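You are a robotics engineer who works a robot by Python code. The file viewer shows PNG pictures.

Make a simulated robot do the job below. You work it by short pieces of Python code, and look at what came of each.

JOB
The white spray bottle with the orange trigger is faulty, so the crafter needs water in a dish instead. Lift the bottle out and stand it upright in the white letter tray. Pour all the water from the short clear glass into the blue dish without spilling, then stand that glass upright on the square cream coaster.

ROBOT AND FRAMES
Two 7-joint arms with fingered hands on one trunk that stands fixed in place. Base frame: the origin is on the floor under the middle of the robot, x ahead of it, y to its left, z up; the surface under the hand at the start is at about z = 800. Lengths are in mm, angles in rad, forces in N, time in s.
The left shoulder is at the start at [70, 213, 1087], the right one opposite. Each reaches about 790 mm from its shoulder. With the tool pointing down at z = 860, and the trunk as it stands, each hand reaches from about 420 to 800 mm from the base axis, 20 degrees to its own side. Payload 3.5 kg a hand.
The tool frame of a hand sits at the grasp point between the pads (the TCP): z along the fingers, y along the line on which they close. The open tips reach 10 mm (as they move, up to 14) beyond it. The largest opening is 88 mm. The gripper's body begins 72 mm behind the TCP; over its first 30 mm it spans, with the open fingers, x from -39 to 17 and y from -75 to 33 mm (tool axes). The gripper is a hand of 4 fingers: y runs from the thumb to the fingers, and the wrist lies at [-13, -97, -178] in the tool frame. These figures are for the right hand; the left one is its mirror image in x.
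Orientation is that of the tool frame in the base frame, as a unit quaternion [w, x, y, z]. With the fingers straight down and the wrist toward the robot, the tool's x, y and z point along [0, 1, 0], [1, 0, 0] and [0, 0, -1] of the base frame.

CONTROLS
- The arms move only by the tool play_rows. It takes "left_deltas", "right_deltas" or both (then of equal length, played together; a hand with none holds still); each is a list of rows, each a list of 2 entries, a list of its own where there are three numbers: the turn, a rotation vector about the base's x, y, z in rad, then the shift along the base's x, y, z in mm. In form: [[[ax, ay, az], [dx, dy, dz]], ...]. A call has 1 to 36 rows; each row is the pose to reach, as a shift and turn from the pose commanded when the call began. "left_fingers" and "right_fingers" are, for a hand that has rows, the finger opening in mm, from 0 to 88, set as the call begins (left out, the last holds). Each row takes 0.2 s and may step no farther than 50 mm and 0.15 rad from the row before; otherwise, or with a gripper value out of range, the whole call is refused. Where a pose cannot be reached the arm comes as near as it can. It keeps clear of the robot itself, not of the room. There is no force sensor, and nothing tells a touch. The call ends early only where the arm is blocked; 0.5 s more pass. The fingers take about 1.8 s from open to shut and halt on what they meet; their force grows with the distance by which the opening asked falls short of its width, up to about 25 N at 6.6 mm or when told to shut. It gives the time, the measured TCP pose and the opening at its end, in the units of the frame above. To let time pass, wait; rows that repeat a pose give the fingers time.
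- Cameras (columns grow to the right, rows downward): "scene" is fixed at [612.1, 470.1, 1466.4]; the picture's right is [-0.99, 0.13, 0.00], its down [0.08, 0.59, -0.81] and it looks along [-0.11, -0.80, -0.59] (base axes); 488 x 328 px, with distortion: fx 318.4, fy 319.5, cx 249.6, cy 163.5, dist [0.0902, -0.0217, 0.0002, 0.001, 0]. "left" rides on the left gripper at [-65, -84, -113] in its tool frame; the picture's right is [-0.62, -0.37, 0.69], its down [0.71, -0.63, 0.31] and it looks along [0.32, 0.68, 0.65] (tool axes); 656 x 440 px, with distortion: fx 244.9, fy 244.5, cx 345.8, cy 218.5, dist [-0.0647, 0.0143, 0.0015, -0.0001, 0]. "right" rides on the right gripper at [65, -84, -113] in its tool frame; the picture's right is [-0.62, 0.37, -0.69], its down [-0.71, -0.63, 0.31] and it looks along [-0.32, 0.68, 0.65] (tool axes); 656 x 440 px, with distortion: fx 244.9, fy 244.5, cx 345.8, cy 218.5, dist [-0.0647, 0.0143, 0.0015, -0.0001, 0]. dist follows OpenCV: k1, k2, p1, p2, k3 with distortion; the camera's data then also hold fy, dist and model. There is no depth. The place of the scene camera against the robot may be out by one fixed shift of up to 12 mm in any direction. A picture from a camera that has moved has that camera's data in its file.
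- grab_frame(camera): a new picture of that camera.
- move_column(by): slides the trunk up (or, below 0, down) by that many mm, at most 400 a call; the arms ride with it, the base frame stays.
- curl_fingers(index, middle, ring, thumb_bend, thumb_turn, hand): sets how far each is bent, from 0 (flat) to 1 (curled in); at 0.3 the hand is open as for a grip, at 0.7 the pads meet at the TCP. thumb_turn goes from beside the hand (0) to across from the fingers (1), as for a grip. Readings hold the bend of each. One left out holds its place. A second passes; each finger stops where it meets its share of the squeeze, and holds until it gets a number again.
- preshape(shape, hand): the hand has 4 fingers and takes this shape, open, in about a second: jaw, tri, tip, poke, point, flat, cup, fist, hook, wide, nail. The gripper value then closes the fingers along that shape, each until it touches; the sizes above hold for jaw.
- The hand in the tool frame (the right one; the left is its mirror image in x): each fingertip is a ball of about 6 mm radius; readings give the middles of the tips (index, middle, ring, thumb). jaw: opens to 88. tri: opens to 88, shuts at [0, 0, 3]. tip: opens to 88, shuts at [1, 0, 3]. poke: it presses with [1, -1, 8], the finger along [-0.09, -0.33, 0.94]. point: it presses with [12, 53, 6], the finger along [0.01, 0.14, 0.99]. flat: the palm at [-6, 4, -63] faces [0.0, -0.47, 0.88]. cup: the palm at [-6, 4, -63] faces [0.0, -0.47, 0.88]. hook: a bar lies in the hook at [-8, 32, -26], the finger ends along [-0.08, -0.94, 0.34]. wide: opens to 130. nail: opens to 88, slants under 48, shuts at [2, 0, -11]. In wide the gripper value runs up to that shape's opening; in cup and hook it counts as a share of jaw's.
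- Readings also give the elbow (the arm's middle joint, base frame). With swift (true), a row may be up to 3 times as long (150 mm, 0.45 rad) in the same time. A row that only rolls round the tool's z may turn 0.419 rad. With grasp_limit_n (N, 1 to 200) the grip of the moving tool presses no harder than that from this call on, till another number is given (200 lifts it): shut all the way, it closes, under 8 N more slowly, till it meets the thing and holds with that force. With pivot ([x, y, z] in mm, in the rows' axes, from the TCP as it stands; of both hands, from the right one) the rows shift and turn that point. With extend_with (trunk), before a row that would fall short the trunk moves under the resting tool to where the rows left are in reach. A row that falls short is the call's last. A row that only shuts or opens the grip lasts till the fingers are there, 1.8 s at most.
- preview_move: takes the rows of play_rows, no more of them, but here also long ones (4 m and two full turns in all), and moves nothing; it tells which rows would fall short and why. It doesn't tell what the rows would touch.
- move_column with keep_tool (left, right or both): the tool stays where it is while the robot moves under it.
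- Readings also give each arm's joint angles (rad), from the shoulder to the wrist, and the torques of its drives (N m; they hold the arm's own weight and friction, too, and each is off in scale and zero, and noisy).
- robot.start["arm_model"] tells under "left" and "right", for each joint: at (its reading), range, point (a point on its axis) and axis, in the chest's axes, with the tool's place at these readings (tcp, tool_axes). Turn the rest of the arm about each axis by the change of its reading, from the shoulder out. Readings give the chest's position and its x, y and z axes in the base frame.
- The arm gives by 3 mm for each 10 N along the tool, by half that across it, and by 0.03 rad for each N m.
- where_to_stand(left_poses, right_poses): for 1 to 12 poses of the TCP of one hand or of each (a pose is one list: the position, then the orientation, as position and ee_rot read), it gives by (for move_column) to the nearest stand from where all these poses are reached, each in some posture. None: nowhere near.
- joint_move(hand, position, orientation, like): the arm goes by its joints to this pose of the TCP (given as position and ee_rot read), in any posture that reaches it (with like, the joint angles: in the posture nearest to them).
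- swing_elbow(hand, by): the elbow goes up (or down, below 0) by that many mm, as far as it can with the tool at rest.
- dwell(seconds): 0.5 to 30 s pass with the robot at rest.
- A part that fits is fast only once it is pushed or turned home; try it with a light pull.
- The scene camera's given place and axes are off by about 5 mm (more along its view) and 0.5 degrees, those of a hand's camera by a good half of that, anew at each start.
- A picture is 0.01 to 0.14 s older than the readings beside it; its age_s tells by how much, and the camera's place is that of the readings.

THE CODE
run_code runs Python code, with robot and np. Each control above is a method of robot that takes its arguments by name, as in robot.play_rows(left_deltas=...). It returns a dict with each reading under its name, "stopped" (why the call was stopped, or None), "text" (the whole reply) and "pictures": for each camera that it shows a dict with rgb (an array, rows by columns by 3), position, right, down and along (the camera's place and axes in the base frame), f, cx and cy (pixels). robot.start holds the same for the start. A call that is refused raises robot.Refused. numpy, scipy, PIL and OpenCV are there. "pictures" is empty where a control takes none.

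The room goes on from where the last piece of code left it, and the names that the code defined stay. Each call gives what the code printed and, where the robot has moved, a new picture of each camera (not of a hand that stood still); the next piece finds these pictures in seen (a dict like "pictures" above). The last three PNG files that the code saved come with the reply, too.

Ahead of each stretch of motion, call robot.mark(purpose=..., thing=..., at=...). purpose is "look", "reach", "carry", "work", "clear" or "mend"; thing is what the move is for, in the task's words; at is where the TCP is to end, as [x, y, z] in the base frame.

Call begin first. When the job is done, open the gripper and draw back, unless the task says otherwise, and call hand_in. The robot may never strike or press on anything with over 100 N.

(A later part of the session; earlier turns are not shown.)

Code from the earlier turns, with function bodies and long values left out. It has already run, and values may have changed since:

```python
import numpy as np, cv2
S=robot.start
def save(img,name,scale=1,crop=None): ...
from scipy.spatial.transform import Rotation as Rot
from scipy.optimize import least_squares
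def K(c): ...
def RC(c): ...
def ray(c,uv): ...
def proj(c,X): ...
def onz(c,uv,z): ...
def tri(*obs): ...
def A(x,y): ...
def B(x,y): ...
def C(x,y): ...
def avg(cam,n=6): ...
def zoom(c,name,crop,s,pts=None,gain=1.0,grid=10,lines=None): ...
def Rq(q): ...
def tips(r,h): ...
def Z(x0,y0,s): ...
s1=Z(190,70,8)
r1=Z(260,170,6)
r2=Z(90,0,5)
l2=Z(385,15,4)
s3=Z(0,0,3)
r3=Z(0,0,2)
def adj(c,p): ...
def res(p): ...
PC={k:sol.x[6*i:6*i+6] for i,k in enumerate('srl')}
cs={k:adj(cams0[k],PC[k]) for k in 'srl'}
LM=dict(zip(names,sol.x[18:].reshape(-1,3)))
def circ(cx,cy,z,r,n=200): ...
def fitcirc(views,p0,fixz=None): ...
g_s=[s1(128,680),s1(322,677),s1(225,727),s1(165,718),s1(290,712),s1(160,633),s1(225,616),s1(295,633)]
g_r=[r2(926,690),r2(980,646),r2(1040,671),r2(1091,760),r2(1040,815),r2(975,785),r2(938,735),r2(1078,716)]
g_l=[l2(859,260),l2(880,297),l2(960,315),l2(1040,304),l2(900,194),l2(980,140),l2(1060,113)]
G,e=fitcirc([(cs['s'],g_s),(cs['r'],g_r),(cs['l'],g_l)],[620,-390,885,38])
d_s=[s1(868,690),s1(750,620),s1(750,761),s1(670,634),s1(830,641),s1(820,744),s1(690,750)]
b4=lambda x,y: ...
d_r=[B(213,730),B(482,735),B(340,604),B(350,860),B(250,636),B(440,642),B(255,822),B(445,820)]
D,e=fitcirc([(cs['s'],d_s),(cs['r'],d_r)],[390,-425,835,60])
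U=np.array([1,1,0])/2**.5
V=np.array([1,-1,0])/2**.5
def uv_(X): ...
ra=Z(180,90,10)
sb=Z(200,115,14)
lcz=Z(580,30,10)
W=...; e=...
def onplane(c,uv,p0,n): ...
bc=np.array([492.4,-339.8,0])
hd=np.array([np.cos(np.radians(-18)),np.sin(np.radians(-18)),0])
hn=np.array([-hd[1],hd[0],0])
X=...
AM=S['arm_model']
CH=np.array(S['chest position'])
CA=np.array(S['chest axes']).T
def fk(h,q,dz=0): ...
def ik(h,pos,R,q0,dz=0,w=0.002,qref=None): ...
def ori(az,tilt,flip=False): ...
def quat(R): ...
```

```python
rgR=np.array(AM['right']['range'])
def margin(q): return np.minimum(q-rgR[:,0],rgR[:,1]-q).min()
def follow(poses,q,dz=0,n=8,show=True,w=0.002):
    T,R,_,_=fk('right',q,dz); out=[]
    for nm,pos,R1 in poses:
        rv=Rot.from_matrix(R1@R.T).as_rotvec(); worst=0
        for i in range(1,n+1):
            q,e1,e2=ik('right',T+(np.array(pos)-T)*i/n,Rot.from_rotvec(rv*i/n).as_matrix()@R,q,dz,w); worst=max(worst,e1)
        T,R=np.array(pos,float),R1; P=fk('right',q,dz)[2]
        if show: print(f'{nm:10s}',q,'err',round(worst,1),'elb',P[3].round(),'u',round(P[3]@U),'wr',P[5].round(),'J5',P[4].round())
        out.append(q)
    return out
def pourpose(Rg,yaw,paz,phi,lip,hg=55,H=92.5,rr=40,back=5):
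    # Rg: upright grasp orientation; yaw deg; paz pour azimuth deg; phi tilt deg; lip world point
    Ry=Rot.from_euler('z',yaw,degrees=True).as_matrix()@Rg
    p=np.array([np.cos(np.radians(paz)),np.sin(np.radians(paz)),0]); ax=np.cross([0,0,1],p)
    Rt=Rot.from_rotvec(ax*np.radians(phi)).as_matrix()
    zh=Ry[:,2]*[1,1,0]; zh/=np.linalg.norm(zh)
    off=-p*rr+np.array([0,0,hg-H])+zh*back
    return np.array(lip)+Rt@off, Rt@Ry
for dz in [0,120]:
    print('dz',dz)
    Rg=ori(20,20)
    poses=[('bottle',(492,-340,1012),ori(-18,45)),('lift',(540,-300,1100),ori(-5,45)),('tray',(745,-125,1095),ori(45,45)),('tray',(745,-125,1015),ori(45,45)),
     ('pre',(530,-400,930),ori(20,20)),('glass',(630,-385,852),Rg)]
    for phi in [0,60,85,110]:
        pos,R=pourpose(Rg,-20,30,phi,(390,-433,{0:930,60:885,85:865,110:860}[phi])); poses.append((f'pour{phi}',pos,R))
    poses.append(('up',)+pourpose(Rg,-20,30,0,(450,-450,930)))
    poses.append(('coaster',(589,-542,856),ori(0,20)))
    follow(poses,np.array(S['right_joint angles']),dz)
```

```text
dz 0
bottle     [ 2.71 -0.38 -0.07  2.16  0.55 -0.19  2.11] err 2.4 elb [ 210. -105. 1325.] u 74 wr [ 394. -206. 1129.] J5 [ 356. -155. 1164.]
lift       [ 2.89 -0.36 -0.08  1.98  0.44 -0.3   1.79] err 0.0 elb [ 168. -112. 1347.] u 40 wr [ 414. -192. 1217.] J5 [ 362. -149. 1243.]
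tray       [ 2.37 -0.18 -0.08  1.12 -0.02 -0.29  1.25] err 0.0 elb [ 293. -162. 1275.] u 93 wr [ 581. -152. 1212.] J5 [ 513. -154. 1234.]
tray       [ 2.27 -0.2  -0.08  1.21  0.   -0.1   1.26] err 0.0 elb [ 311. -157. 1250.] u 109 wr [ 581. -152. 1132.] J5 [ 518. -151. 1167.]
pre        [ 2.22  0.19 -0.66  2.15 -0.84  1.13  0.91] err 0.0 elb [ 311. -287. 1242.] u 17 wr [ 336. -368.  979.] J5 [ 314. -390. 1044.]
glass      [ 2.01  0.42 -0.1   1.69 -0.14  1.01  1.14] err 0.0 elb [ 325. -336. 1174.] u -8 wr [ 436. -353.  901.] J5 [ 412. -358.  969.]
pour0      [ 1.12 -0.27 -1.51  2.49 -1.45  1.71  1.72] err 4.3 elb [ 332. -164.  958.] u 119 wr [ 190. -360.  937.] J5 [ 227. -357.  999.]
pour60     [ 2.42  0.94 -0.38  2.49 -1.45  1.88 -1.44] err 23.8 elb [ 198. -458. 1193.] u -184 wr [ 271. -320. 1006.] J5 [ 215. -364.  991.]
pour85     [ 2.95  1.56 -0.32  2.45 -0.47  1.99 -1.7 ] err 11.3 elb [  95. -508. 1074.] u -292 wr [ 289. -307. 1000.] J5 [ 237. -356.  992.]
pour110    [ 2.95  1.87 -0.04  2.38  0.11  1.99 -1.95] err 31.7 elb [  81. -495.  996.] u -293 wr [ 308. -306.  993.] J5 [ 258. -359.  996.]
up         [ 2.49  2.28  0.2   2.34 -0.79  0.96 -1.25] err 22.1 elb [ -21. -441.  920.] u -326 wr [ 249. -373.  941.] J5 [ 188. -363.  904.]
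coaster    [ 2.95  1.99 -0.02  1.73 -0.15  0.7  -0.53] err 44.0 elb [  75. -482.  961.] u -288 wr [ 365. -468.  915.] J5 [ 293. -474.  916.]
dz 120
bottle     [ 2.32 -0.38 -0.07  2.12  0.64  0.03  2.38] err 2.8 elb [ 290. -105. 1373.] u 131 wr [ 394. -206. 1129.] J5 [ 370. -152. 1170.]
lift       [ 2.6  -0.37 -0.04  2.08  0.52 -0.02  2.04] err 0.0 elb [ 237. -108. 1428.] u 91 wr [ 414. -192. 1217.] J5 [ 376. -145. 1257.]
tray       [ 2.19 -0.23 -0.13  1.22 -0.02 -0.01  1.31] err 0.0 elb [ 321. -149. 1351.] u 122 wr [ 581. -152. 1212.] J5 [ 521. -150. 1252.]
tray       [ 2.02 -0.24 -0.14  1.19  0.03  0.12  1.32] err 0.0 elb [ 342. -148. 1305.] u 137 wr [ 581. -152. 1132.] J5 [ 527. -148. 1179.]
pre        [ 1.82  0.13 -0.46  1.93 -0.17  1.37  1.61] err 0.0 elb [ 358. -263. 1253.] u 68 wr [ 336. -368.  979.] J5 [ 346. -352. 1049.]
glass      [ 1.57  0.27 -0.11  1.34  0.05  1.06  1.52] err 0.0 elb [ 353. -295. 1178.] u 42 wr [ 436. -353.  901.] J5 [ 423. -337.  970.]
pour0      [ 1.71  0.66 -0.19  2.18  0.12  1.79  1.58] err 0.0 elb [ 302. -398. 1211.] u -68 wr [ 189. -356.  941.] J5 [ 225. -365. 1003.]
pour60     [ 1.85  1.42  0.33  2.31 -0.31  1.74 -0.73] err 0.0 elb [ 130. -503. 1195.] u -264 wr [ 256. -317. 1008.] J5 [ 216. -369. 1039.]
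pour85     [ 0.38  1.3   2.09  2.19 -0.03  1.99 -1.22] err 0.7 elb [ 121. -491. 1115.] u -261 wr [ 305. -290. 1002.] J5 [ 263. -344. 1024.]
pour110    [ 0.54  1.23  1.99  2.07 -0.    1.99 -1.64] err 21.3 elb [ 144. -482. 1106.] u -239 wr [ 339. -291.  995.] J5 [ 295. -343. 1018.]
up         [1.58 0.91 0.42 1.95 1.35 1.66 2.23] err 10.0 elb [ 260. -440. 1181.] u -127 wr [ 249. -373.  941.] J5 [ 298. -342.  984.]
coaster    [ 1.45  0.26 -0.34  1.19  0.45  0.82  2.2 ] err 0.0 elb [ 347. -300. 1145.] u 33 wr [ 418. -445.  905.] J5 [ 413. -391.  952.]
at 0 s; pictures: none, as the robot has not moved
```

```python
import time
mR=AM['right']; PT=np.array(mR['point']); AX=np.array(mR['axis']); AX/=np.linalg.norm(AX,axis=1)[:,None]; AT=np.array(mR['at']); TC=np.array(mR['tcp']); TA=np.array(mR['tool_axes']).T
KK=[np.array([[0,-a[2],a[1]],[a[2],0,-a[0]],[-a[1],a[0],0]]) for a in AX]; K2=[k@k for k in KK]; I3=np.eye(3)
def ffk(q,dz=0):
    R=CA.copy(); t=CH+[0,0,dz]; pts=np.empty((7,3)); axs=np.empty((7,3))
    for i in range(7):
        pts[i]=R@PT[i]+t; axs[i]=R@AX[i]; d=q[i]-AT[i]
        R=R@(I3+np.sin(d)*KK[i]+(1-np.cos(d))*K2[i]); t=pts[i]-R@PT[i]
    return R@TC+t,R@TA,pts,axs
def logR(R):
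    w=np.array([R[2,1]-R[1,2],R[0,2]-R[2,0],R[1,0]-R[0,1]])/2; s=np.linalg.norm(w); c=(np.trace(R)-1)/2
    return w if s<1e-9 else w/s*np.arctan2(s,c)
mid=rgR.mean(1); half=(rgR[:,1]-rgR[:,0])/2
def fik(pos,R,q,dz=0,it=4,k=0.0):
    q=q.copy()
    for _ in range(it):
        T,RT,pts,axs=ffk(q,dz)
        e=np.r_[(pos-T)/300,logR(R@RT.T)]
        J=np.r_[np.cross(axs,T-pts).T/300,axs.T]
        Jp=J.T@np.linalg.inv(J@J.T+1e-4*np.eye(6))
        g=-((q-mid)/half)**5/half
        q=np.clip(q+Jp@e+k*(np.eye(7)-Jp@J)@g,rgR[:,0],rgR[:,1])
    T,RT,pts,axs=ffk(q,dz)
    return q,np.linalg.norm(pos-T)+200*np.linalg.norm(logR(R@RT.T)),pts
def track(poses,q,dz,k=0.0,step=0.2):
    T,R,_,_=ffk(q,dz); Q=[];E=[];PP=[];keys=[]
    for pos,R1 in poses:
        pos=np.array(pos,float); rv=logR(R1@R.T); n=int(max(np.linalg.norm(rv)/step,np.linalg.norm(pos-T)/60))+1
        for i in range(1,n+1):
            q,e,pts=fik(T+(pos-T)*i/n,Rot.from_rotvec(rv*i/n).as_matrix()@R,q,dz,3,k); Q.append(q);E.append(e);PP.append(pts)
        T,R=pos,R1; keys.append(len(Q)-1)
    return np.array(Q),np.array(E),np.array(PP),keys
t0=time.time(); out=[]
for dz in [0,100,180]:
  for tilt in [20,35]:
    Rg=ori(20,tilt); q0=np.array([1.6,0.27,-0.11,1.34,0.05,1.06,1.52]); q0,e,_=fik(np.array([630,-385,852.]),Rg,q0,dz,30,0.1)
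    for zaz in [-45,-20,0,20,45,65]:
      for rel in [-40,-15,10,35,55]:
        poses=[((630,-385,900),Rg)]+[pourpose(Rg,zaz-20,zaz+rel,phi,(397,-429,zl)) for phi,zl in [(0,945),(30,920),(60,885),(85,865),(110,860)]]
        Q,E,PP,keys=track(poses,q0,dz,0.05,0.25)
        out.append((min(margin(q) for q in Q),E.max(),dz,tilt,zaz,rel,np.abs(np.diff(Q,axis=0)).sum(),(PP[:,3:6]@U).min(),Q[keys[1]],Q[-1]))
print(time.time()-t0)
for o in sorted(out,key=lambda o:-o[0])[:40]: print('m %.2f e %.1f dz %d tilt %d zaz %d rel %d len %.1f umin %.0f'%o[:8],o[8],o[9])
```

```text
5.5785393714904785
m 0.24 e 0.4 dz 180 tilt 35 zaz 0 rel -40 len 14.6 umin -200 [1.41 1.12 0.7  2.17 0.85 1.66 1.35] [ 1.49  0.57  0.06  0.7   0.66 -1.64  0.63]
m 0.15 e 0.0 dz 180 tilt 20 zaz 0 rel -40 len 10.6 umin -98 [1.48 0.76 0.19 2.07 0.2  1.86 1.4 ] [ 1.84  0.64 -0.25  1.2  -0.28 -1.2   1.57]
m 0.13 e 0.0 dz 0 tilt 35 zaz -45 rel -40 len 11.0 umin -212 [ 2.25 -0.02  0.26  2.23  1.28 -0.13  2.78] [ 2.61  1.01 -0.09  1.45  0.7  -1.37  1.48]
m 0.13 e 0.0 dz 0 tilt 35 zaz -45 rel 10 len 13.7 umin 9 [ 2.26 -0.    0.21  2.35  1.25 -0.06  2.86] [ 1.61 -0.12 -0.97  1.06  0.71 -1.88  0.43]
m 0.12 e 0.0 dz 180 tilt 20 zaz 20 rel 10 len 9.0 umin -171 [ 1.29  0.21 -0.59  1.92 -0.28  1.86  1.78] [ 1.7  -0.28 -0.36  1.77  0.62 -0.19  0.93]
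m 0.09 e 0.0 dz 180 tilt 20 zaz 20 rel 35 len 10.6 umin -176 [ 1.29  0.21 -0.63  1.87 -0.31  1.81  1.78] [ 1.29  1.04  0.8   1.97  0.19  1.91 -1.02]
m 0.09 e 0.0 dz 180 tilt 35 zaz 20 rel 10 len 11.1 umin -154 [ 1.31  0.03 -0.82  2.05 -0.54  1.66  1.6 ] [ 1.54 -0.31 -0.41  1.54  0.77 -0.48  0.71]
m 0.07 e 0.0 dz 100 tilt 20 zaz 20 rel 35 len 12.3 umin -178 [ 1.32  0.   -0.96  2.12 -0.5   1.89  1.94] [ 1.82  1.03  0.29  2.22 -0.21  1.94 -1.33]
m 0.05 e 0.0 dz 0 tilt 35 zaz -45 rel -15 len 12.9 umin -70 [ 2.26 -0.02  0.25  2.3   1.27 -0.11  2.83] [ 1.95  0.32 -0.48  1.05  0.63 -1.95  0.9 ]
m 0.04 e 0.0 dz 0 tilt 35 zaz -45 rel 35 len 12.0 umin 27 [ 2.27  0.03  0.16  2.37  1.24 -0.    2.86] [ 1.56 -0.36 -0.74  1.29  1.3  -1.2   0.25]
m 0.02 e 0.0 dz 180 tilt 20 zaz 45 rel 35 len 10.5 umin -222 [ 0.92  0.13 -1.14  1.55 -0.61  1.99  1.86] [ 1.62  0.54 -0.11  2.01  0.09  1.81 -0.47]
m 0.02 e 1.1 dz 100 tilt 20 zaz 0 rel -40 len 11.7 umin -219 [1.85 0.84 0.01 2.35 0.26 1.87 1.36] [ 2.09  0.71 -0.01  1.3   0.72 -1.25  0.89]
m 0.01 e 0.0 dz 0 tilt 35 zaz 45 rel -40 len 13.2 umin -257 [ 2.52  0.76 -1.23  2.25 -1.45  0.2  -0.29] [ 2.    0.19 -0.78  1.15 -0.86 -1.54  1.2 ]
m 0.01 e 0.2 dz 180 tilt 35 zaz 45 rel 35 len 14.8 umin -203 [ 0.68  0.07 -1.63  1.59 -1.35  2.    1.45] [ 1.5   0.58  0.01  1.91 -0.31  1.96 -1.07]
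m 0.00 e 110.0 dz 0 tilt 20 zaz -45 rel -40 len 13.6 umin -233 [ 2.05 -0.11  0.26  2.2   1.46 -0.09  3.  ] [ 2.83  1.05 -0.11  1.64  0.84 -1.07  1.68]
m 0.00 e 133.3 dz 0 tilt 20 zaz -45 rel -15 len 15.2 umin -84 [ 2.05 -0.1   0.26  2.27  1.46 -0.07  3.  ] [ 2.15  0.34 -0.32  1.25  0.89 -1.64  0.99]
m 0.00 e 151.0 dz 0 tilt 20 zaz -45 rel 10 len 15.7 umin -29 [ 2.04 -0.08  0.23  2.33  1.45 -0.04  3.  ] [ 1.84 -0.11 -0.62  1.23  1.07 -1.55  0.48]
m 0.00 e 151.3 dz 0 tilt 20 zaz -45 rel 35 len 13.2 umin -30 [ 2.04 -0.05  0.19  2.35  1.45  0.02  3.  ] [ 1.89 -0.26 -0.28  1.56  1.3  -0.82  0.65]
m 0.00 e 133.5 dz 0 tilt 20 zaz -45 rel 55 len 11.5 umin -34 [ 2.03 -0.01  0.15  2.34  1.44  0.07  3.  ] [ 1.77 -0.38 -0.22  1.88  1.4  -0.38  1.09]
m 0.00 e 1068.4 dz 0 tilt 20 zaz -20 rel -40 len 47.2 umin -311 [-0.45  2.34  2.57  2.51 -0.3   1.82  0.65] [ 2.97  2.18 -0.87  2.51 -1.47 -2.01 -1.36]
m 0.00 e 885.6 dz 0 tilt 20 zaz -20 rel -15 len 51.2 umin -345 [0.01 1.43 2.57 2.51 0.26 2.01 0.4 ] [ 0.87 -0.4  -2.57  2.51  1.47 -1.44  2.29]
m 0.00 e 459.3 dz 0 tilt 20 zaz -20 rel 10 len 27.4 umin -294 [-0.75  2.22  2.57  2.51 -0.51  1.98  0.55] [ 1.26  1.56  1.52  2.01 -0.03  2.01 -1.09]
m 0.00 e 298.5 dz 0 tilt 20 zaz -20 rel 35 len 14.3 umin -308 [1.22 1.63 1.33 2.51 0.2  1.91 0.46] [ 1.28  1.02  1.46  2.16 -0.32  2.01 -1.99]
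m 0.00 e 182.1 dz 0 tilt 20 zaz -20 rel 55 len 12.2 umin -311 [1.27 1.66 1.3  2.51 0.21 1.84 0.46] [ 1.28  1.21  1.24  2.31  0.26  2.01 -1.35]
m 0.00 e 1139.8 dz 0 tilt 20 zaz 0 rel -40 len 43.3 umin -262 [ 2.79  1.24 -0.34  2.51  0.64  1.7   1.1 ] [ 2.08  0.47 -1.17  1.15 -1.47 -0.96 -3.  ]
m 0.00 e 612.0 dz 0 tilt 20 zaz 0 rel -15 len 22.2 umin -222 [ 2.52  0.85 -0.36  2.51  0.41  1.7   1.36] [ 2.15  0.2  -0.19  1.35  1.19 -1.18  0.27]
m 0.00 e 86.2 dz 0 tilt 20 zaz 0 rel 10 len 9.9 umin -103 [ 2.32  0.51 -0.48  2.51  0.21  1.67  1.6 ] [ 2.2  -0.28 -0.37  1.86  0.67 -0.66  0.7 ]
m 0.00 e 137.2 dz 0 tilt 20 zaz 0 rel 35 len 12.6 umin -256 [ 2.17  0.28 -0.61  2.51  0.03  1.62  1.75] [ 1.97  1.04  0.47  2.3  -0.66  2.01 -1.95]
m 0.00 e 66.5 dz 0 tilt 20 zaz 0 rel 55 len 7.8 umin -111 [ 2.12  0.19 -0.67  2.49 -0.07  1.57  1.78] [ 2.1   0.6  -0.21  2.39 -0.37  2.01 -0.98]
m 0.00 e 920.8 dz 0 tilt 20 zaz 20 rel -40 len 20.5 umin -295 [ 0.78 -0.32 -1.77  2.51 -1.04  1.97  2.35] [-1.15  2.24 -2.31  0.9  -1.47  2.01  2.13]
m 0.00 e 1061.8 dz 0 tilt 20 zaz 20 rel -15 len 34.1 umin -295 [ 0.73 -0.24 -1.81  2.47 -1.1   2.    2.36] [ 2.52 -0.4  -2.22  2.51 -1.47  1.52 -3.  ]
m 0.00 e 692.9 dz 0 tilt 20 zaz 20 rel 10 len 17.8 umin -282 [ 0.7  -0.18 -1.84  2.41 -1.16  2.    2.34] [-1.15  2.57 -2.55  1.93 -0.94  2.01  3.  ]
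m 0.00 e 116.1 dz 0 tilt 20 zaz 20 rel 35 len 15.2 umin -172 [ 0.71 -0.13 -1.87  2.34 -1.22  1.97  2.31] [ 0.21 -0.4  -2.57  2.47 -0.69  0.56  1.52]
m 0.00 e 61.2 dz 0 tilt 20 zaz 20 rel 55 len 12.7 umin -167 [ 0.74 -0.12 -1.88  2.3  -1.24  1.94  2.27] [ 1.43 -0.22 -1.13  2.38 -1.23  2.01 -0.43]
m 0.00 e 1196.6 dz 0 tilt 20 zaz 45 rel -40 len 34.9 umin -326 [ 0.43  0.09 -1.9   2.24 -1.14  2.01  2.4 ] [ 0.27  1.04 -0.56  2.51 -0.89  2.01 -3.  ]
m 0.00 e 635.6 dz 0 tilt 20 zaz 45 rel -15 len 25.0 umin -379 [ 0.29  0.2  -2.01  2.16 -1.3   2.01  2.43] [-1.15  2.48 -2.27  1.89 -1.07  2.01  3.  ]
m 0.00 e 864.0 dz 0 tilt 20 zaz 45 rel 10 len 19.9 umin -307 [ 2.59  1.02 -1.15  1.99 -1.46  0.1  -0.13] [ 2.15 -0.4  -0.7   2.36  0.12  0.27  0.57]
m 0.00 e 385.5 dz 0 tilt 20 zaz 45 rel 35 len 15.6 umin -304 [ 2.46  0.98 -1.06  1.93 -1.47  0.16 -0.06] [ 2.75  1.68 -0.52  2.5  -1.47  0.92 -3.  ]
m 0.00 e 1038.7 dz 0 tilt 20 zaz 45 rel 55 len 41.0 umin -373 [-1.15  1.07  2.57  2.51  1.47  2.01  3.  ] [ 0.29  1.7   1.59  2.16 -1.46  0.13 -2.58]
m 0.00 e 943.9 dz 0 tilt 20 zaz 65 rel -40 len 21.2 umin -307 [ 2.67  1.09 -1.13  1.76 -1.42 -0.29 -0.05] [ 2.06 -0.03 -0.95  1.44 -0.67 -1.15  0.8 ]
at 0 s; pictures: none, as the robot has not moved
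```

```python
cur=S
def rows_from(poses,r,h='right',dz=0):
    p0=np.array(r[h+'_position']); R0=Rq(r[h+'_ee_rot'])
    return [[Rot.from_matrix(R@R0.T).as_rotvec().tolist(),(np.array(p,float)-[0,0,dz]-p0).tolist()] for p,R in poses]
def cand(tilt,zaz,rel,gaz=20):
    Rg=ori(gaz,tilt)
    return [((530,-400,930),Rg),((630,-385,852),Rg),((630,-385,900),Rg)]+[pourpose(Rg,zaz-gaz,zaz+rel,phi,(397,-429,zl)) for phi,zl in [(20,930),(40,905),(60,885),(85,865),(110,860)]]
pv=robot.preview_move(right_deltas=rows_from(cand(20,20,10),S,dz=180))
print({k:v for k,v in pv.items() if k!='pictures'})
pv=robot.preview_move(right_deltas=rows_from(cand(20,20,10),S,dz=0))
print(pv['text'])
```

```text
{'stopped': None, 'text': 'every row is in reach\nright fingertips at the last pose, as now bent (base frame): [[405.0, -480.0, 730.0], [395.0, -486.0, 739.0], [387.0, -490.0, 750.0], [348.0, -400.0, 718.0]]', 'every row is in reach': '', 'right fingertips at the last pose, as now bent (base frame)': [[405.0, -480.0, 730.0], [395.0, -486.0, 739.0], [387.0, -490.0, 750.0], [348.0, -400.0, 718.0]]}
right hand would fall short: row 5, 6 (row 5: joint 4 at its end (1 is at the shoulder); short by 6.0 mm and 0.244 rad; another posture of the arm reaches the last pose; with extend_with the robot looks for a place from which the rows are in reach)
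right fingertips at the last pose, as now bent (base frame): [[405.0, -480.0, 910.0], [395.0, -486.0, 919.0], [387.0, -490.0, 930.0], [348.0, -400.0, 898.0]]
at 0 s; pictures: scene
```

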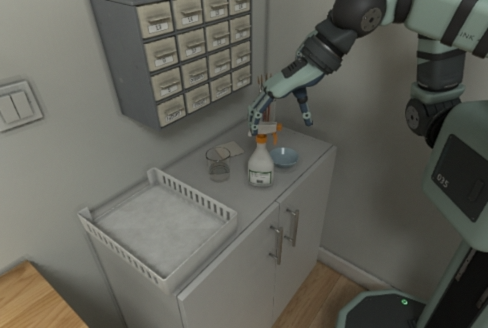

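```python
def seq(tilt,zaz,rel,gaz=20):
    Rg=ori(gaz,tilt); paz=zaz+rel; p=np.array([np.cos(np.radians(paz)),np.sin(np.radians(paz)),0])
    L=np.array([397,-429,0])-12*p
    P=[((430,-320,1090),ori(-18,45)),((492,-340,1012),ori(-18,45)),((492,-340,1100),ori(-18,45)),((745,-125,1100),ori(45,45)),((745,-125,1015),ori(45,45)),((680,-190,1090),ori(45,45)),
       ((540,-410,900),Rg),((630,-385,848),Rg),((630,-385,900),Rg)]
    pp=[pourpose(Rg,zaz-gaz,paz,phi,L+[0,0,zl],hg=51) for phi,zl in [(20,925),(40,895),(60,872),(85,855),(110,855)]]
    return P+pp+[pp[2],pp[0],((589,-542,900),ori(0,tilt)),((589,-542,852),ori(0,tilt))]
for dz in [120,180]:
  for tilt in [20,30]:
    for zaz in [0,15,30,45]:
        s=''
        for rel in [-10,5,20,35,50]:
            try: t=robot.preview_move(right_deltas=rows_from(seq(tilt,zaz,rel),S,dz=dz))['text']
            except robot.Refused as e: t=str(e)
            s+=' | '+('ok' if t.startswith('every') else t.split('\n')[0][28:75])
        print(dz,tilt,zaz,s)
print(ray(cs['l'],(92,188)),ray(cs['l'],(93,137)))
```

```text
120 20 0  |  row 1, 2, 3, 4, 5, 6, 7, 11, 12, 13, 14, 15, 1 |  row 1, 2, 3, 4, 5, 6, 7, 13, 14, 15 (row 1: th |  row 1, 2, 3, 4, 5, 6, 7, 13, 14, 15 (row 1: th |  row 1, 2, 3, 4, 5, 6, 7, 14, 15, 17 (row 1: th |  row 1, 2, 3, 4, 5, 6, 7, 14, 15 (row 1: the ar
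120 20 15  |  row 1, 2, 3, 4, 5, 6, 7, 10, 11, 12, 13, 14, 1 |  row 1, 2, 3, 4, 5, 6, 7, 10, 11 (row 1: the ar |  row 1, 2, 3, 4, 5, 6, 7, 10, 11, 14, 15, 16 (r |  row 1, 2, 3, 4, 5, 6, 7, 10, 16 (row 1: the ar |  row 1, 2, 3, 4, 5, 6, 7, 10, 14, 15, 16 (row 1
120 20 30  |  row 1, 2, 3, 4, 5, 6, 7, 10, 11, 12, 13, 14, 1 |  row 1, 2, 3, 4, 5, 6, 7, 10, 11, 12, 13, 14, 1 |  row 1, 2, 3, 4, 5, 6, 7, 10, 11, 16, 17 (row 1 |  row 1, 2, 3, 4, 5, 6, 7, 10, 11, 16, 17 (row 1 |  row 1, 2, 3, 4, 5, 6, 7, 10, 11, 14, 15, 16, 1
120 20 45  |  row 1, 2, 3, 4, 5, 6, 7, 10 (row 1: the arm wo |  row 1, 2, 3, 4, 5, 6, 7, 10 (row 1: the arm wo |  row 1, 2, 3, 4, 5, 6, 7, 10, 11, 12, 16, 17 (r |  row 1, 2, 3, 4, 5, 6, 7, 10, 17, 18 (row 1: th |  row 1, 2, 3, 4, 5, 6, 7, 10 (row 1: the arm wo
120 30 0  |  row 1, 2, 3, 4, 5, 6, 7 (row 1: the arm would  |  row 1, 2, 3, 4, 5, 6, 7 (row 1: the arm would  |  row 1, 2, 3, 4, 5, 6, 7 (row 1: the arm would  |  row 1, 2, 3, 4, 5, 6, 7, 13, 14, 15 (row 1: th |  row 1, 2, 3, 4, 5, 6, 7, 13, 14, 15 (row 1: th
120 30 15  |  row 1, 2, 3, 4, 5, 6, 7, 10, 11, 12, 13, 14, 1 |  row 1, 2, 3, 4, 5, 6, 7, 10, 13 (row 1: the ar |  row 1, 2, 3, 4, 5, 6, 7 (row 1: the arm would  |  row 1, 2, 3, 4, 5, 6, 7, 14, 15, 16 (row 1: th |  row 1, 2, 3, 4, 5, 6, 7, 14, 15 (row 1: the ar
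120 30 30  |  row 1, 2, 3, 4, 5, 6, 7 (row 1: the arm would  |  row 1, 2, 3, 4, 5, 6, 7, 10, 11, 12, 13, 14, 1 |  row 1, 2, 3, 4, 5, 6, 7, 10, 11 (row 1: the ar |  row 1, 2, 3, 4, 5, 6, 7, 10, 11, 16 (row 1: th |  row 1, 2, 3, 4, 5, 6, 7, 10, 11, 14, 15, 16 (r
120 30 45  |  row 1, 2, 3, 4, 5, 6, 7 (row 1: the arm would  |  row 1, 2, 3, 4, 5, 6, 7, 10, 11, 12, 13, 14, 1 |  row 1, 2, 3, 4, 5, 6, 7, 10, 11, 12, 16, 17 (r |  row 1, 2, 3, 4, 5, 6, 7, 10, 11, 16, 17 (row 1 |  row 1, 2, 3, 4, 5, 6, 7, 10, 11, 14, 15, 16, 1
180 20 0  |  row 1, 2, 3, 4, 5, 6, 7 (row 1: joint 4 at its |  row 1, 2, 3, 4, 5, 6, 7, 13, 14, 15, 16, 17 (r |  row 1, 2, 3, 4, 5, 6, 7, 14, 15, 17 (row 1: jo |  row 1, 2, 3, 4, 5, 6, 7, 14, 15 (row 1: joint  |  row 1, 2, 3, 4, 5, 6, 7, 14, 15 (row 1: joint 
180 20 15  |  row 1, 2, 3, 4, 5, 6, 7 (row 1: joint 4 at its |  row 1, 2, 3, 4, 5, 6, 7, 10 (row 1: joint 4 at |  row 1, 2, 3, 4, 5, 6, 7, 16 (row 1: joint 4 at |  row 1, 2, 3, 4, 5, 6, 7 (row 1: joint 4 at its |  row 1, 2, 3, 4, 5, 6, 7, 14 (row 1: joint 4 at
180 20 30  |  row 1, 2, 3, 4, 5, 6, 7 (row 1: joint 4 at its |  row 1, 2, 3, 4, 5, 6, 7 (row 1: joint 4 at its |  row 1, 2, 3, 4, 5, 6, 7 (row 1: joint 4 at its |  row 1, 2, 3, 4, 5, 6, 7, 14, 15 (row 1: joint  |  row 1, 2, 3, 4, 5, 6, 7, 10, 14, 16 (row 1: jo
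180 20 45  |  row 1, 2, 3, 4, 5, 6, 7 (row 1: joint 4 at its |  row 1, 2, 3, 4, 5, 6, 7 (row 1: joint 4 at its |  row 1, 2, 3, 4, 5, 6, 7 (row 1: joint 4 at its |  row 1, 2, 3, 4, 5, 6, 7 (row 1: joint 4 at its |  row 1, 2, 3, 4, 5, 6, 7 (row 1: joint 4 at its
180 30 0  |  row 1, 2, 3, 4, 5, 6, 7 (row 1: joint 4 at its |  row 1, 2, 3, 4, 5, 6, 7 (row 1: joint 4 at its |  row 1, 2, 3, 4, 5, 6, 7 (row 1: joint 4 at its |  row 1, 2, 3, 4, 5, 6, 7 (row 1: joint 4 at its |  row 1, 2, 3, 4, 5, 6, 7, 13, 14, 15 (row 1: jo
180 30 15  |  row 1, 2, 3, 4, 5, 6, 7 (row 1: joint 4 at its |  row 1, 2, 3, 4, 5, 6, 7 (row 1: joint 4 at its |  row 1, 2, 3, 4, 5, 6, 7 (row 1: joint 4 at its |  row 1, 2, 3, 4, 5, 6, 7, 14 (row 1: joint 4 at |  row 1, 2, 3, 4, 5, 6, 7, 14, 15 (row 1: joint 
180 30 30  |  row 1, 2, 3, 4, 5, 6, 7 (row 1: joint 4 at its |  row 1, 2, 3, 4, 5, 6, 7 (row 1: joint 4 at its |  row 1, 2, 3, 4, 5, 6, 7 (row 1: joint 4 at its |  row 1, 2, 3, 4, 5, 6, 7 (row 1: joint 4 at its |  row 1, 2, 3, 4, 5, 6, 7 (row 1: joint 4 at its
180 30 45  |  row 1, 2, 3, 4, 5, 6, 7 (row 1: joint 4 at its |  row 1, 2, 3, 4, 5, 6, 7 (row 1: joint 4 at its |  row 1, 2, 3, 4, 5, 6, 7 (row 1: joint 4 at its |  row 1, 2, 3, 4, 5, 6, 7, 14 (row 1: joint 4 at |  row 1, 2, 3, 4, 5, 6, 7 (row 1: joint 4 at its
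(array([ 427.34,  -82.36, 1314.88]), array([0.79, 0.61, 0.1 ])) (array([ 427.34,  -82.36, 1314.88]), array([0.86, 0.49, 0.14]))
at 0 s; pictures: scene
```

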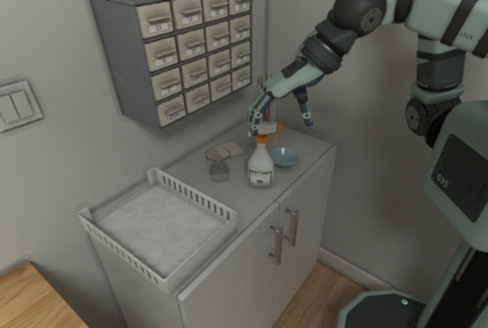

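```python
def pv(poses,r=S,dz=0,h='right'):
    try: t=robot.preview_move(**{h+'_deltas':rows_from(poses,r,h,dz)})['text']
    except robot.Refused as e: t='REFUSED '+str(e)
    return 'ok' if t.startswith('every') else t.split('\n')[0]
def bseq(tilt,az2,place=(745,-125)):
    R=ori(-18,tilt); g=np.array([492,-340,1010.])
    return [(g-60*R[:,2],R),(g,R),(g+[0,0,90],R),(place+(1100,),ori(az2,tilt)),(place+(1015,),ori(az2,tilt)),(np.array(place+(1015,))-70*ori(az2,tilt)[:,2],ori(az2,tilt))]
for dz in [0,120,180]:
    for tilt in [55,70,90]:
        print(dz,tilt,pv(bseq(tilt,45),dz=dz))
for dz in [0,180]:
    for tilt in [15,25,35]:
        print('left',dz,tilt,pv(bseq(tilt,10,(715,-115)),dz=dz,h='left'))
```

```text
0 55 right hand would fall short: row 1, 2, 3, 4, 5, 6 (row 1: the arm would meet the robot's body; short by 148.0 mm and 1.309 rad; another posture of the arm reaches the last pose; with extend_with the robot looks for a place from which the rows are in reach)
0 70 right hand would fall short: row 1, 2, 3, 4, 5, 6 (row 1: the arm would meet the robot's body; short by 157.0 mm and 1.309 rad; another posture of the arm reaches the last pose; with extend_with the robot looks for a place from which the rows are in reach)
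0 90 right hand would fall short: row 1, 2, 3, 4, 5, 6 (row 1: the arm would meet the robot's body; short by 169.0 mm and 1.361 rad; no clear posture reaches the last pose from here; with extend_with the robot looks for a place from which the rows are in reach)
120 55 right hand would fall short: row 1, 2, 3, 4, 5, 6 (row 1: the arm would meet the robot's body; short by 183.0 mm and 1.239 rad; another posture of the arm reaches the last pose; with extend_with the robot looks for a place from which the rows are in reach)
120 70 right hand would fall short: row 1, 2, 3, 4, 5, 6 (row 1: the arm would meet the robot's body; short by 197.0 mm and 1.309 rad; another posture of the arm reaches the last pose; with extend_with the robot looks for a place from which the rows are in reach)
120 90 right hand would fall short: row 1, 4, 5, 6 (row 1: the arm would meet the robot's body; short by 211.0 mm and 1.361 rad; no clear posture reaches the last pose from here; it does with the tool turned by [0.367, -0.367, 0.0] rad about the base axes; with extend_with the robot looks for a place from which the rows are in reach)
180 55 right hand would fall short: row 1, 2, 3, 4, 5, 6 (row 1: the arm would meet the robot's body; short by 201.0 mm and 1.187 rad; another posture of the arm reaches the last pose; with extend_with the robot looks for a place from which the rows are in reach)
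180 70 right hand would fall short: row 1 (row 1: the arm would meet the robot's body; short by 220.0 mm and 1.274 rad; another posture of the arm reaches the last pose; with extend_with the robot looks for a place from which the rows are in reach)
180 90 right hand would fall short: row 1, 4, 5, 6 (row 1: the arm would meet the robot's body; short by 239.0 mm and 1.344 rad; no clear posture reaches the last pose from here; it does with the tool turned by [0.367, -0.367, 0.0] rad about the base axes; with extend_with the robot looks for a place from which the rows are in reach)
left 0 15 left hand would fall short: row 1 (row 1: the arm would meet the robot's body; short by 149.0 mm and 0.908 rad; another posture of the arm reaches the last pose; with extend_with the robot looks for a place from which the rows are in reach)
left 0 25 left hand would fall short: row 1 (row 1: the arm would meet the robot's body; short by 117.0 mm and 0.698 rad; another posture of the arm reaches the last pose; with extend_with the robot looks for a place from which the rows are in reach)
left 0 35 left hand would fall short: row 1, 3 (row 1: the arm would meet the robot's body; short by 97.0 mm and 0.559 rad; another posture of the arm reaches the last pose; with extend_with the robot looks for a place from which the rows are in reach)
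left 180 15 left hand would fall short: row 1, 2 (row 1: the arm would meet the robot's body; short by 272.0 mm and 1.239 rad; another posture of the arm reaches the last pose; with extend_with the robot looks for a place from which the rows are in reach)
left 180 25 left hand would fall short: row 1 (row 1: the arm would meet the robot's body; short by 225.0 mm and 1.012 rad; another posture of the arm reaches the last pose; with extend_with the robot looks for a place from which the rows are in reach)
left 180 35 left hand would fall short: row 1 (row 1: the arm would meet the robot's body; short by 44.0 mm and 0.192 rad; another posture of the arm reaches the last pose; with extend_with the robot looks for a place from which the rows are in reach)
at 0 s; pictures: scene
```

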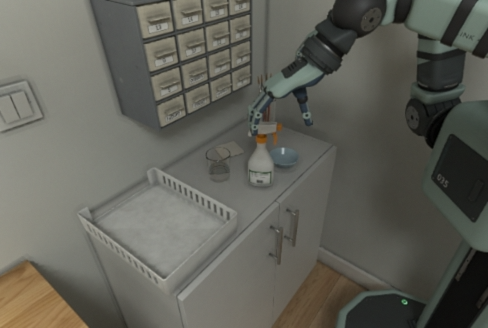

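```python
def top(yaz):
    a=np.radians(yaz); y=np.array([np.cos(a),np.sin(a),0]); z=np.array([0,0,-1.]); return np.c_[np.cross(y,z),y,z]
def bseq(place=(710,-125),y2=10):
    R=top(72); g=np.array([492,-340,1008.])
    return [(g+[0,0,60],R),(g,R),(g+[0,0,90],R),(place+(1098,),top(y2)),(place+(1012,),top(y2)),(place+(1075,),top(y2))]
for dz in [0,120,180]:
    for pl in [(700,-125),(715,-118),(730,-115)]:
        print(dz,pl,pv(bseq(pl),dz=dz))
def gseq(tilt,zaz,rel,gaz=20):
    Rg=ori(gaz,tilt); paz=zaz+rel; p=np.array([np.cos(np.radians(paz)),np.sin(np.radians(paz)),0])
    L=np.array([397,-429,0])-12*p
    P=[((560,-330,1000),ori(gaz+20,tilt+25)),((540,-410,900),Rg),((630,-385,848),Rg),((630,-385,900),Rg)]
    pp=[pourpose(Rg,zaz-gaz,paz,phi,L+[0,0,zl],hg=51) for phi,zl in [(20,925),(40,895),(60,872),(85,855),(110,855)]]
    return P+pp+[pp[2],pp[0],((589,-542,900),ori(0,tilt)),((589,-542,852),ori(0,tilt))]
for dz in [140,185]:
  for tilt in [20,30]:
    for zaz in [0,15,30,45]:
        s=''
        for rel in [-10,5,20,35,50]:
            t=pv(bseq()+gseq(tilt,zaz,rel),dz=dz)
            s+=' | '+('ok' if t=='ok' else t[33:70])
        print(dz,tilt,zaz,s)
```

```text
0 (700, -125) ok
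0 (715, -118) ok
0 (730, -115) right hand would fall short: row 4 (row 4: the arm is stretched; short by 11.0 mm and 0.035 rad; another posture of the arm reaches the last pose; with extend_with the robot looks for a place from which the rows are in reach)
120 (700, -125) ok
120 (715, -118) ok
120 (730, -115) ok
180 (700, -125) ok
180 (715, -118) ok
180 (730, -115) ok
140 20 0  | 14, 15, 16 (row 14: joint 2, 6 at its | 14, 15, 16 (row 14: joint 1, 6 at its | 14, 15, 16, 18 (row 14: joint 6 at it | 15, 16, 18 (row 15: joint 6 at its en | 15, 16 (row 15: joint 6 at its end (1
140 20 15  | ok | ok | 11, 15, 16, 17 (row 11: the arm would | 11 (row 11: the arm would meet the ro | 15, 16 (row 15: joint 6 at its end (1
140 20 30  | ok | ok | ok | 15, 16 (row 15: joint 5, 7 at its end | ok
140 20 45  | ok | ok | ok | ok | ok
140 30 0  | 12, 14, 15, 16 (row 12: the arm can't | 14, 15, 16 (row 14: joint 6 at its en | 14, 15, 16 (row 14: joint 1, 6 at its | 14, 15, 16 (row 14: joint 6 at its en | 14, 15, 16 (row 14: joint 6 at its en
140 30 15  | ok | ok | 14, 15, 16, 17 (row 14: joint 1 at it | 15, 16 (row 15: joint 6 at its end (1 | 15, 16 (row 15: joint 6 at its end (1
140 30 30  | ok | ok | 17 (row 17: the arm would meet the ro | 15, 16 (row 15: joint 3, 5, 7 at its  | 11, 15, 16, 17 (row 11: the arm would
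140 30 45  | ok | ok | ok | 15, 16 (row 15: joint 5, 7 at its end | ok
185 20 0  | 12 (row 12: the arm can't take that p | 14, 15, 16, 17, 18 (row 14: joint 3,  | 15, 16, 18 (row 15: joint 6 at its en | 15, 16 (row 15: joint 6 at its end (1 | 15, 16 (row 15: joint 6 at its end (1
185 20 15  | 11, 17 (row 11: the arm would meet th | ok | 16 (row 16: the arm can't take that p | ok | 15 (row 15: joint 6 at its end (1 is 
185 20 30  | ok | ok | ok | 11, 17 (row 11: the arm would meet th | 11, 15, 17 (row 11: the arm would mee
185 20 45  | ok | ok | ok | ok | ok
185 30 0  | ok | 12, 14, 15, 16, 17 (row 12: the arm c | 14, 15, 16 (row 14: joint 6 at its en | 15, 16 (row 15: joint 6 at its end (1 | 14, 15, 16 (row 14: joint 6 at its en
185 30 15  | ok | ok | ok | 15 (row 15: joint 6 at its end (1 is  | 15, 16 (row 15: joint 6 at its end (1
185 30 30  | ok | ok | 11, 17 (row 11: the arm would meet th | ok | 15, 16 (row 15: joint 6 at its end (1
185 30 45  | ok | ok | ok | 15 (row 15: joint 5, 7 at its end (1  | 11, 15, 16, 17 (row 11: the arm would
at 0 s; pictures: scene
```

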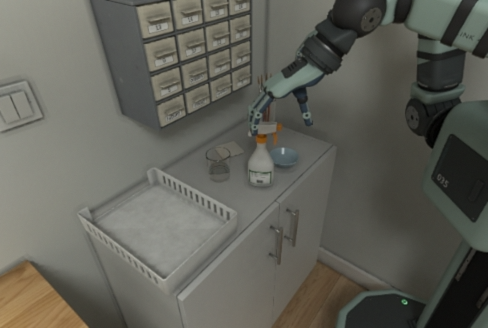

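```python
from scipy.interpolate import PchipInterpolator, CubicSpline
from scipy.spatial.transform import RotationSpline
cmd=[np.array(S['right_position'],float),Rq(S['right_ee_rot'])]
last=S
def spline(way,vmax=40,wmax=0.12,ease=2.0,start=None,nmin=3):
    way=[tuple(cmd) if start is None else start]+[(np.array(p,float),R) for p,R in way]
    d=[max(np.linalg.norm(b[0]-a[0])/vmax,np.linalg.norm(logR(b[1]@a[1].T))/wmax,1e-3) for a,b in zip(way,way[1:])]
    s=np.r_[0,np.cumsum(d)]
    fp=PchipInterpolator(s,np.array([w[0] for w in way])); R0=way[0][1]
    fr=PchipInterpolator(s,np.array([Rot.from_matrix(w[1]@R0.T).as_rotvec() for w in way]))
    ss=np.linspace(0,s[-1],600); P=fp(ss); RR=Rot.from_rotvec(fr(ss))
    dl=np.maximum(np.linalg.norm(np.diff(P,axis=0),axis=1)/vmax,(RR[1:]*RR[:-1].inv()).magnitude()/wmax)+1e-9; L=np.r_[0,np.cumsum(dl)]
    n=max(nmin,int(np.ceil(L[-1]+ease))); t=np.arange(n)+.5
    v=np.minimum(1,np.minimum(t,n-t)/max(ease,1e-6)); c=np.cumsum(v); c*=L[-1]/c[-1]
    si=np.interp(c,L,ss)
    return [(fp(x),Rot.from_rotvec(fr(x)).as_matrix()@R0) for x in si]
def torows(poses): return [[Rot.from_matrix(R@cmd[1].T).as_rotvec().tolist(),(np.array(p,float)-cmd[0]).tolist()] for p,R in poses]
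def check(poses):
    try: t=robot.preview_move(right_deltas=torows(poses))['text']
    except robot.Refused as e: t='REFUSED '+str(e)
    return 'ok' if t.startswith('every') else t.split('\n')[0]
def report(r):
    global last; last=r
    R=Rq(r['right_ee_rot'])
    print('t',r['time_s'],'stopped',r['stopped'],'pos',r['right_position'],'dpos',np.array(r['right_position'])-cmd[0],'drot',np.round(logR(R@cmd[1].T),3).tolist(),'w',r['right_grip_width'])
    print(' q',r['right_joint angles'],'elbow',r['right_elbow'],'u',round(np.array(r['right_elbow'])@U),'chest',r['chest position'])
    print(' tips',r['right_fingertips'],'tau',r['right_joint torques'])
def play(poses,**kw):
    r=robot.play_rows(right_deltas=torows(poses),**kw)
    cmd[0],cmd[1]=np.array(poses[-1][0],float),poses[-1][1]
    report(r); 
    if 'short' in r['text']: print(r['text'])
    return r
way=spline([((410,-400,1105),top(42)),((492,-340,1062),top(72))])
print(len(way),check(way))
if check(way)=='ok':
    robot.mark(purpose='reach',thing='white spray bottle',at=[492,-340,1008])
    r=play(way,right_fingers=66)
```

```text
13 ok
t 3.7 stopped None pos [490.8, -339.8, 1062.8] dpos [-1.2  0.2  0.8] drot [0.006, 0.001, -0.005] w 66.3
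 q [2.592, 0.501, -0.379, 1.225, -1.206, -1.101, -0.702] elbow [223.8, -364.6, 1290.2] u -100 chest [2.8, -2.3, 1088.5]
 tips [[4.6, 39.3, 3.1], [-9.8, 39.6, 3.2], [-23.2, 40.3, -0.2], [0.2, -39.1, 2.9]] tau [10.87, -7.03, 2.0, -4.81, -0.37, 0.29, 0.02]
at 4 s; pictures: scene, right
```

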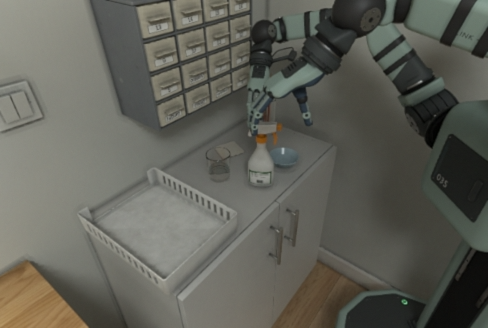

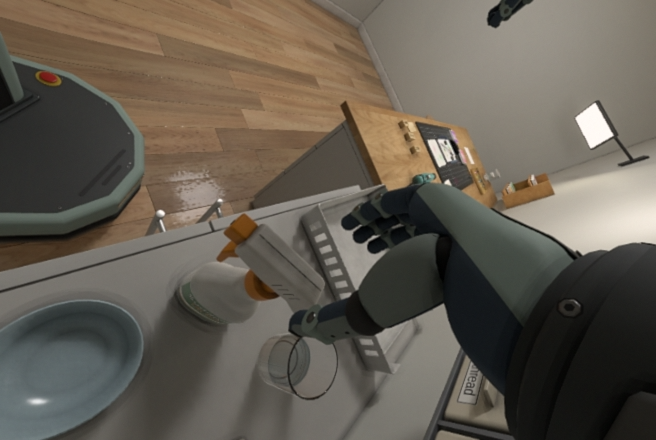

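```python
rc2=avg('right'); c2=adj(rc2,PC['r'])
def headbox(bc,az,z0=992,z1=1027,a=-48,b=30,w=13):
    hd=np.array([np.cos(np.radians(az)),np.sin(np.radians(az)),0]); hn=np.array([-hd[1],hd[0],0])
    f=lambda s,t,z: bc*[1,1,0]+hd*s+hn*t+[0,0,z]
    return [np.array([f(a,-w,z1),f(b,-w,z1),f(b,w,z1),f(a,w,z1),f(a,-w,z1)]),np.array([f(a,-w,z1),f(a,-w,z0),f(b,-w,z0),f(b,-w,z1)]),np.array([f(a,0,z1),f(b,0,z1)])]
L=[proj(c2,x) for x in headbox(bc,-18)]+[proj(c2,circ(*G)),proj(c2,circ(*D)),proj(c2,circ(bc[0],bc[1],975,17.5))]
zoom(c2,'a.png',(165,195,365,410),6,proj(c2,np.vstack([LM[n] for n in LM]+[tips(last,'right')])),1.3,lines=L)
zoom(c2,'b.png',(0,170,420,440),3,proj(c2,np.vstack([LM[n] for n in LM])),1.3,lines=L,grid=20)
zoom(c2,'c.png',(165,195,365,410),6,None,1.3)
```

```text
at 4 s; pictures: a.png, b.png, c.png
```

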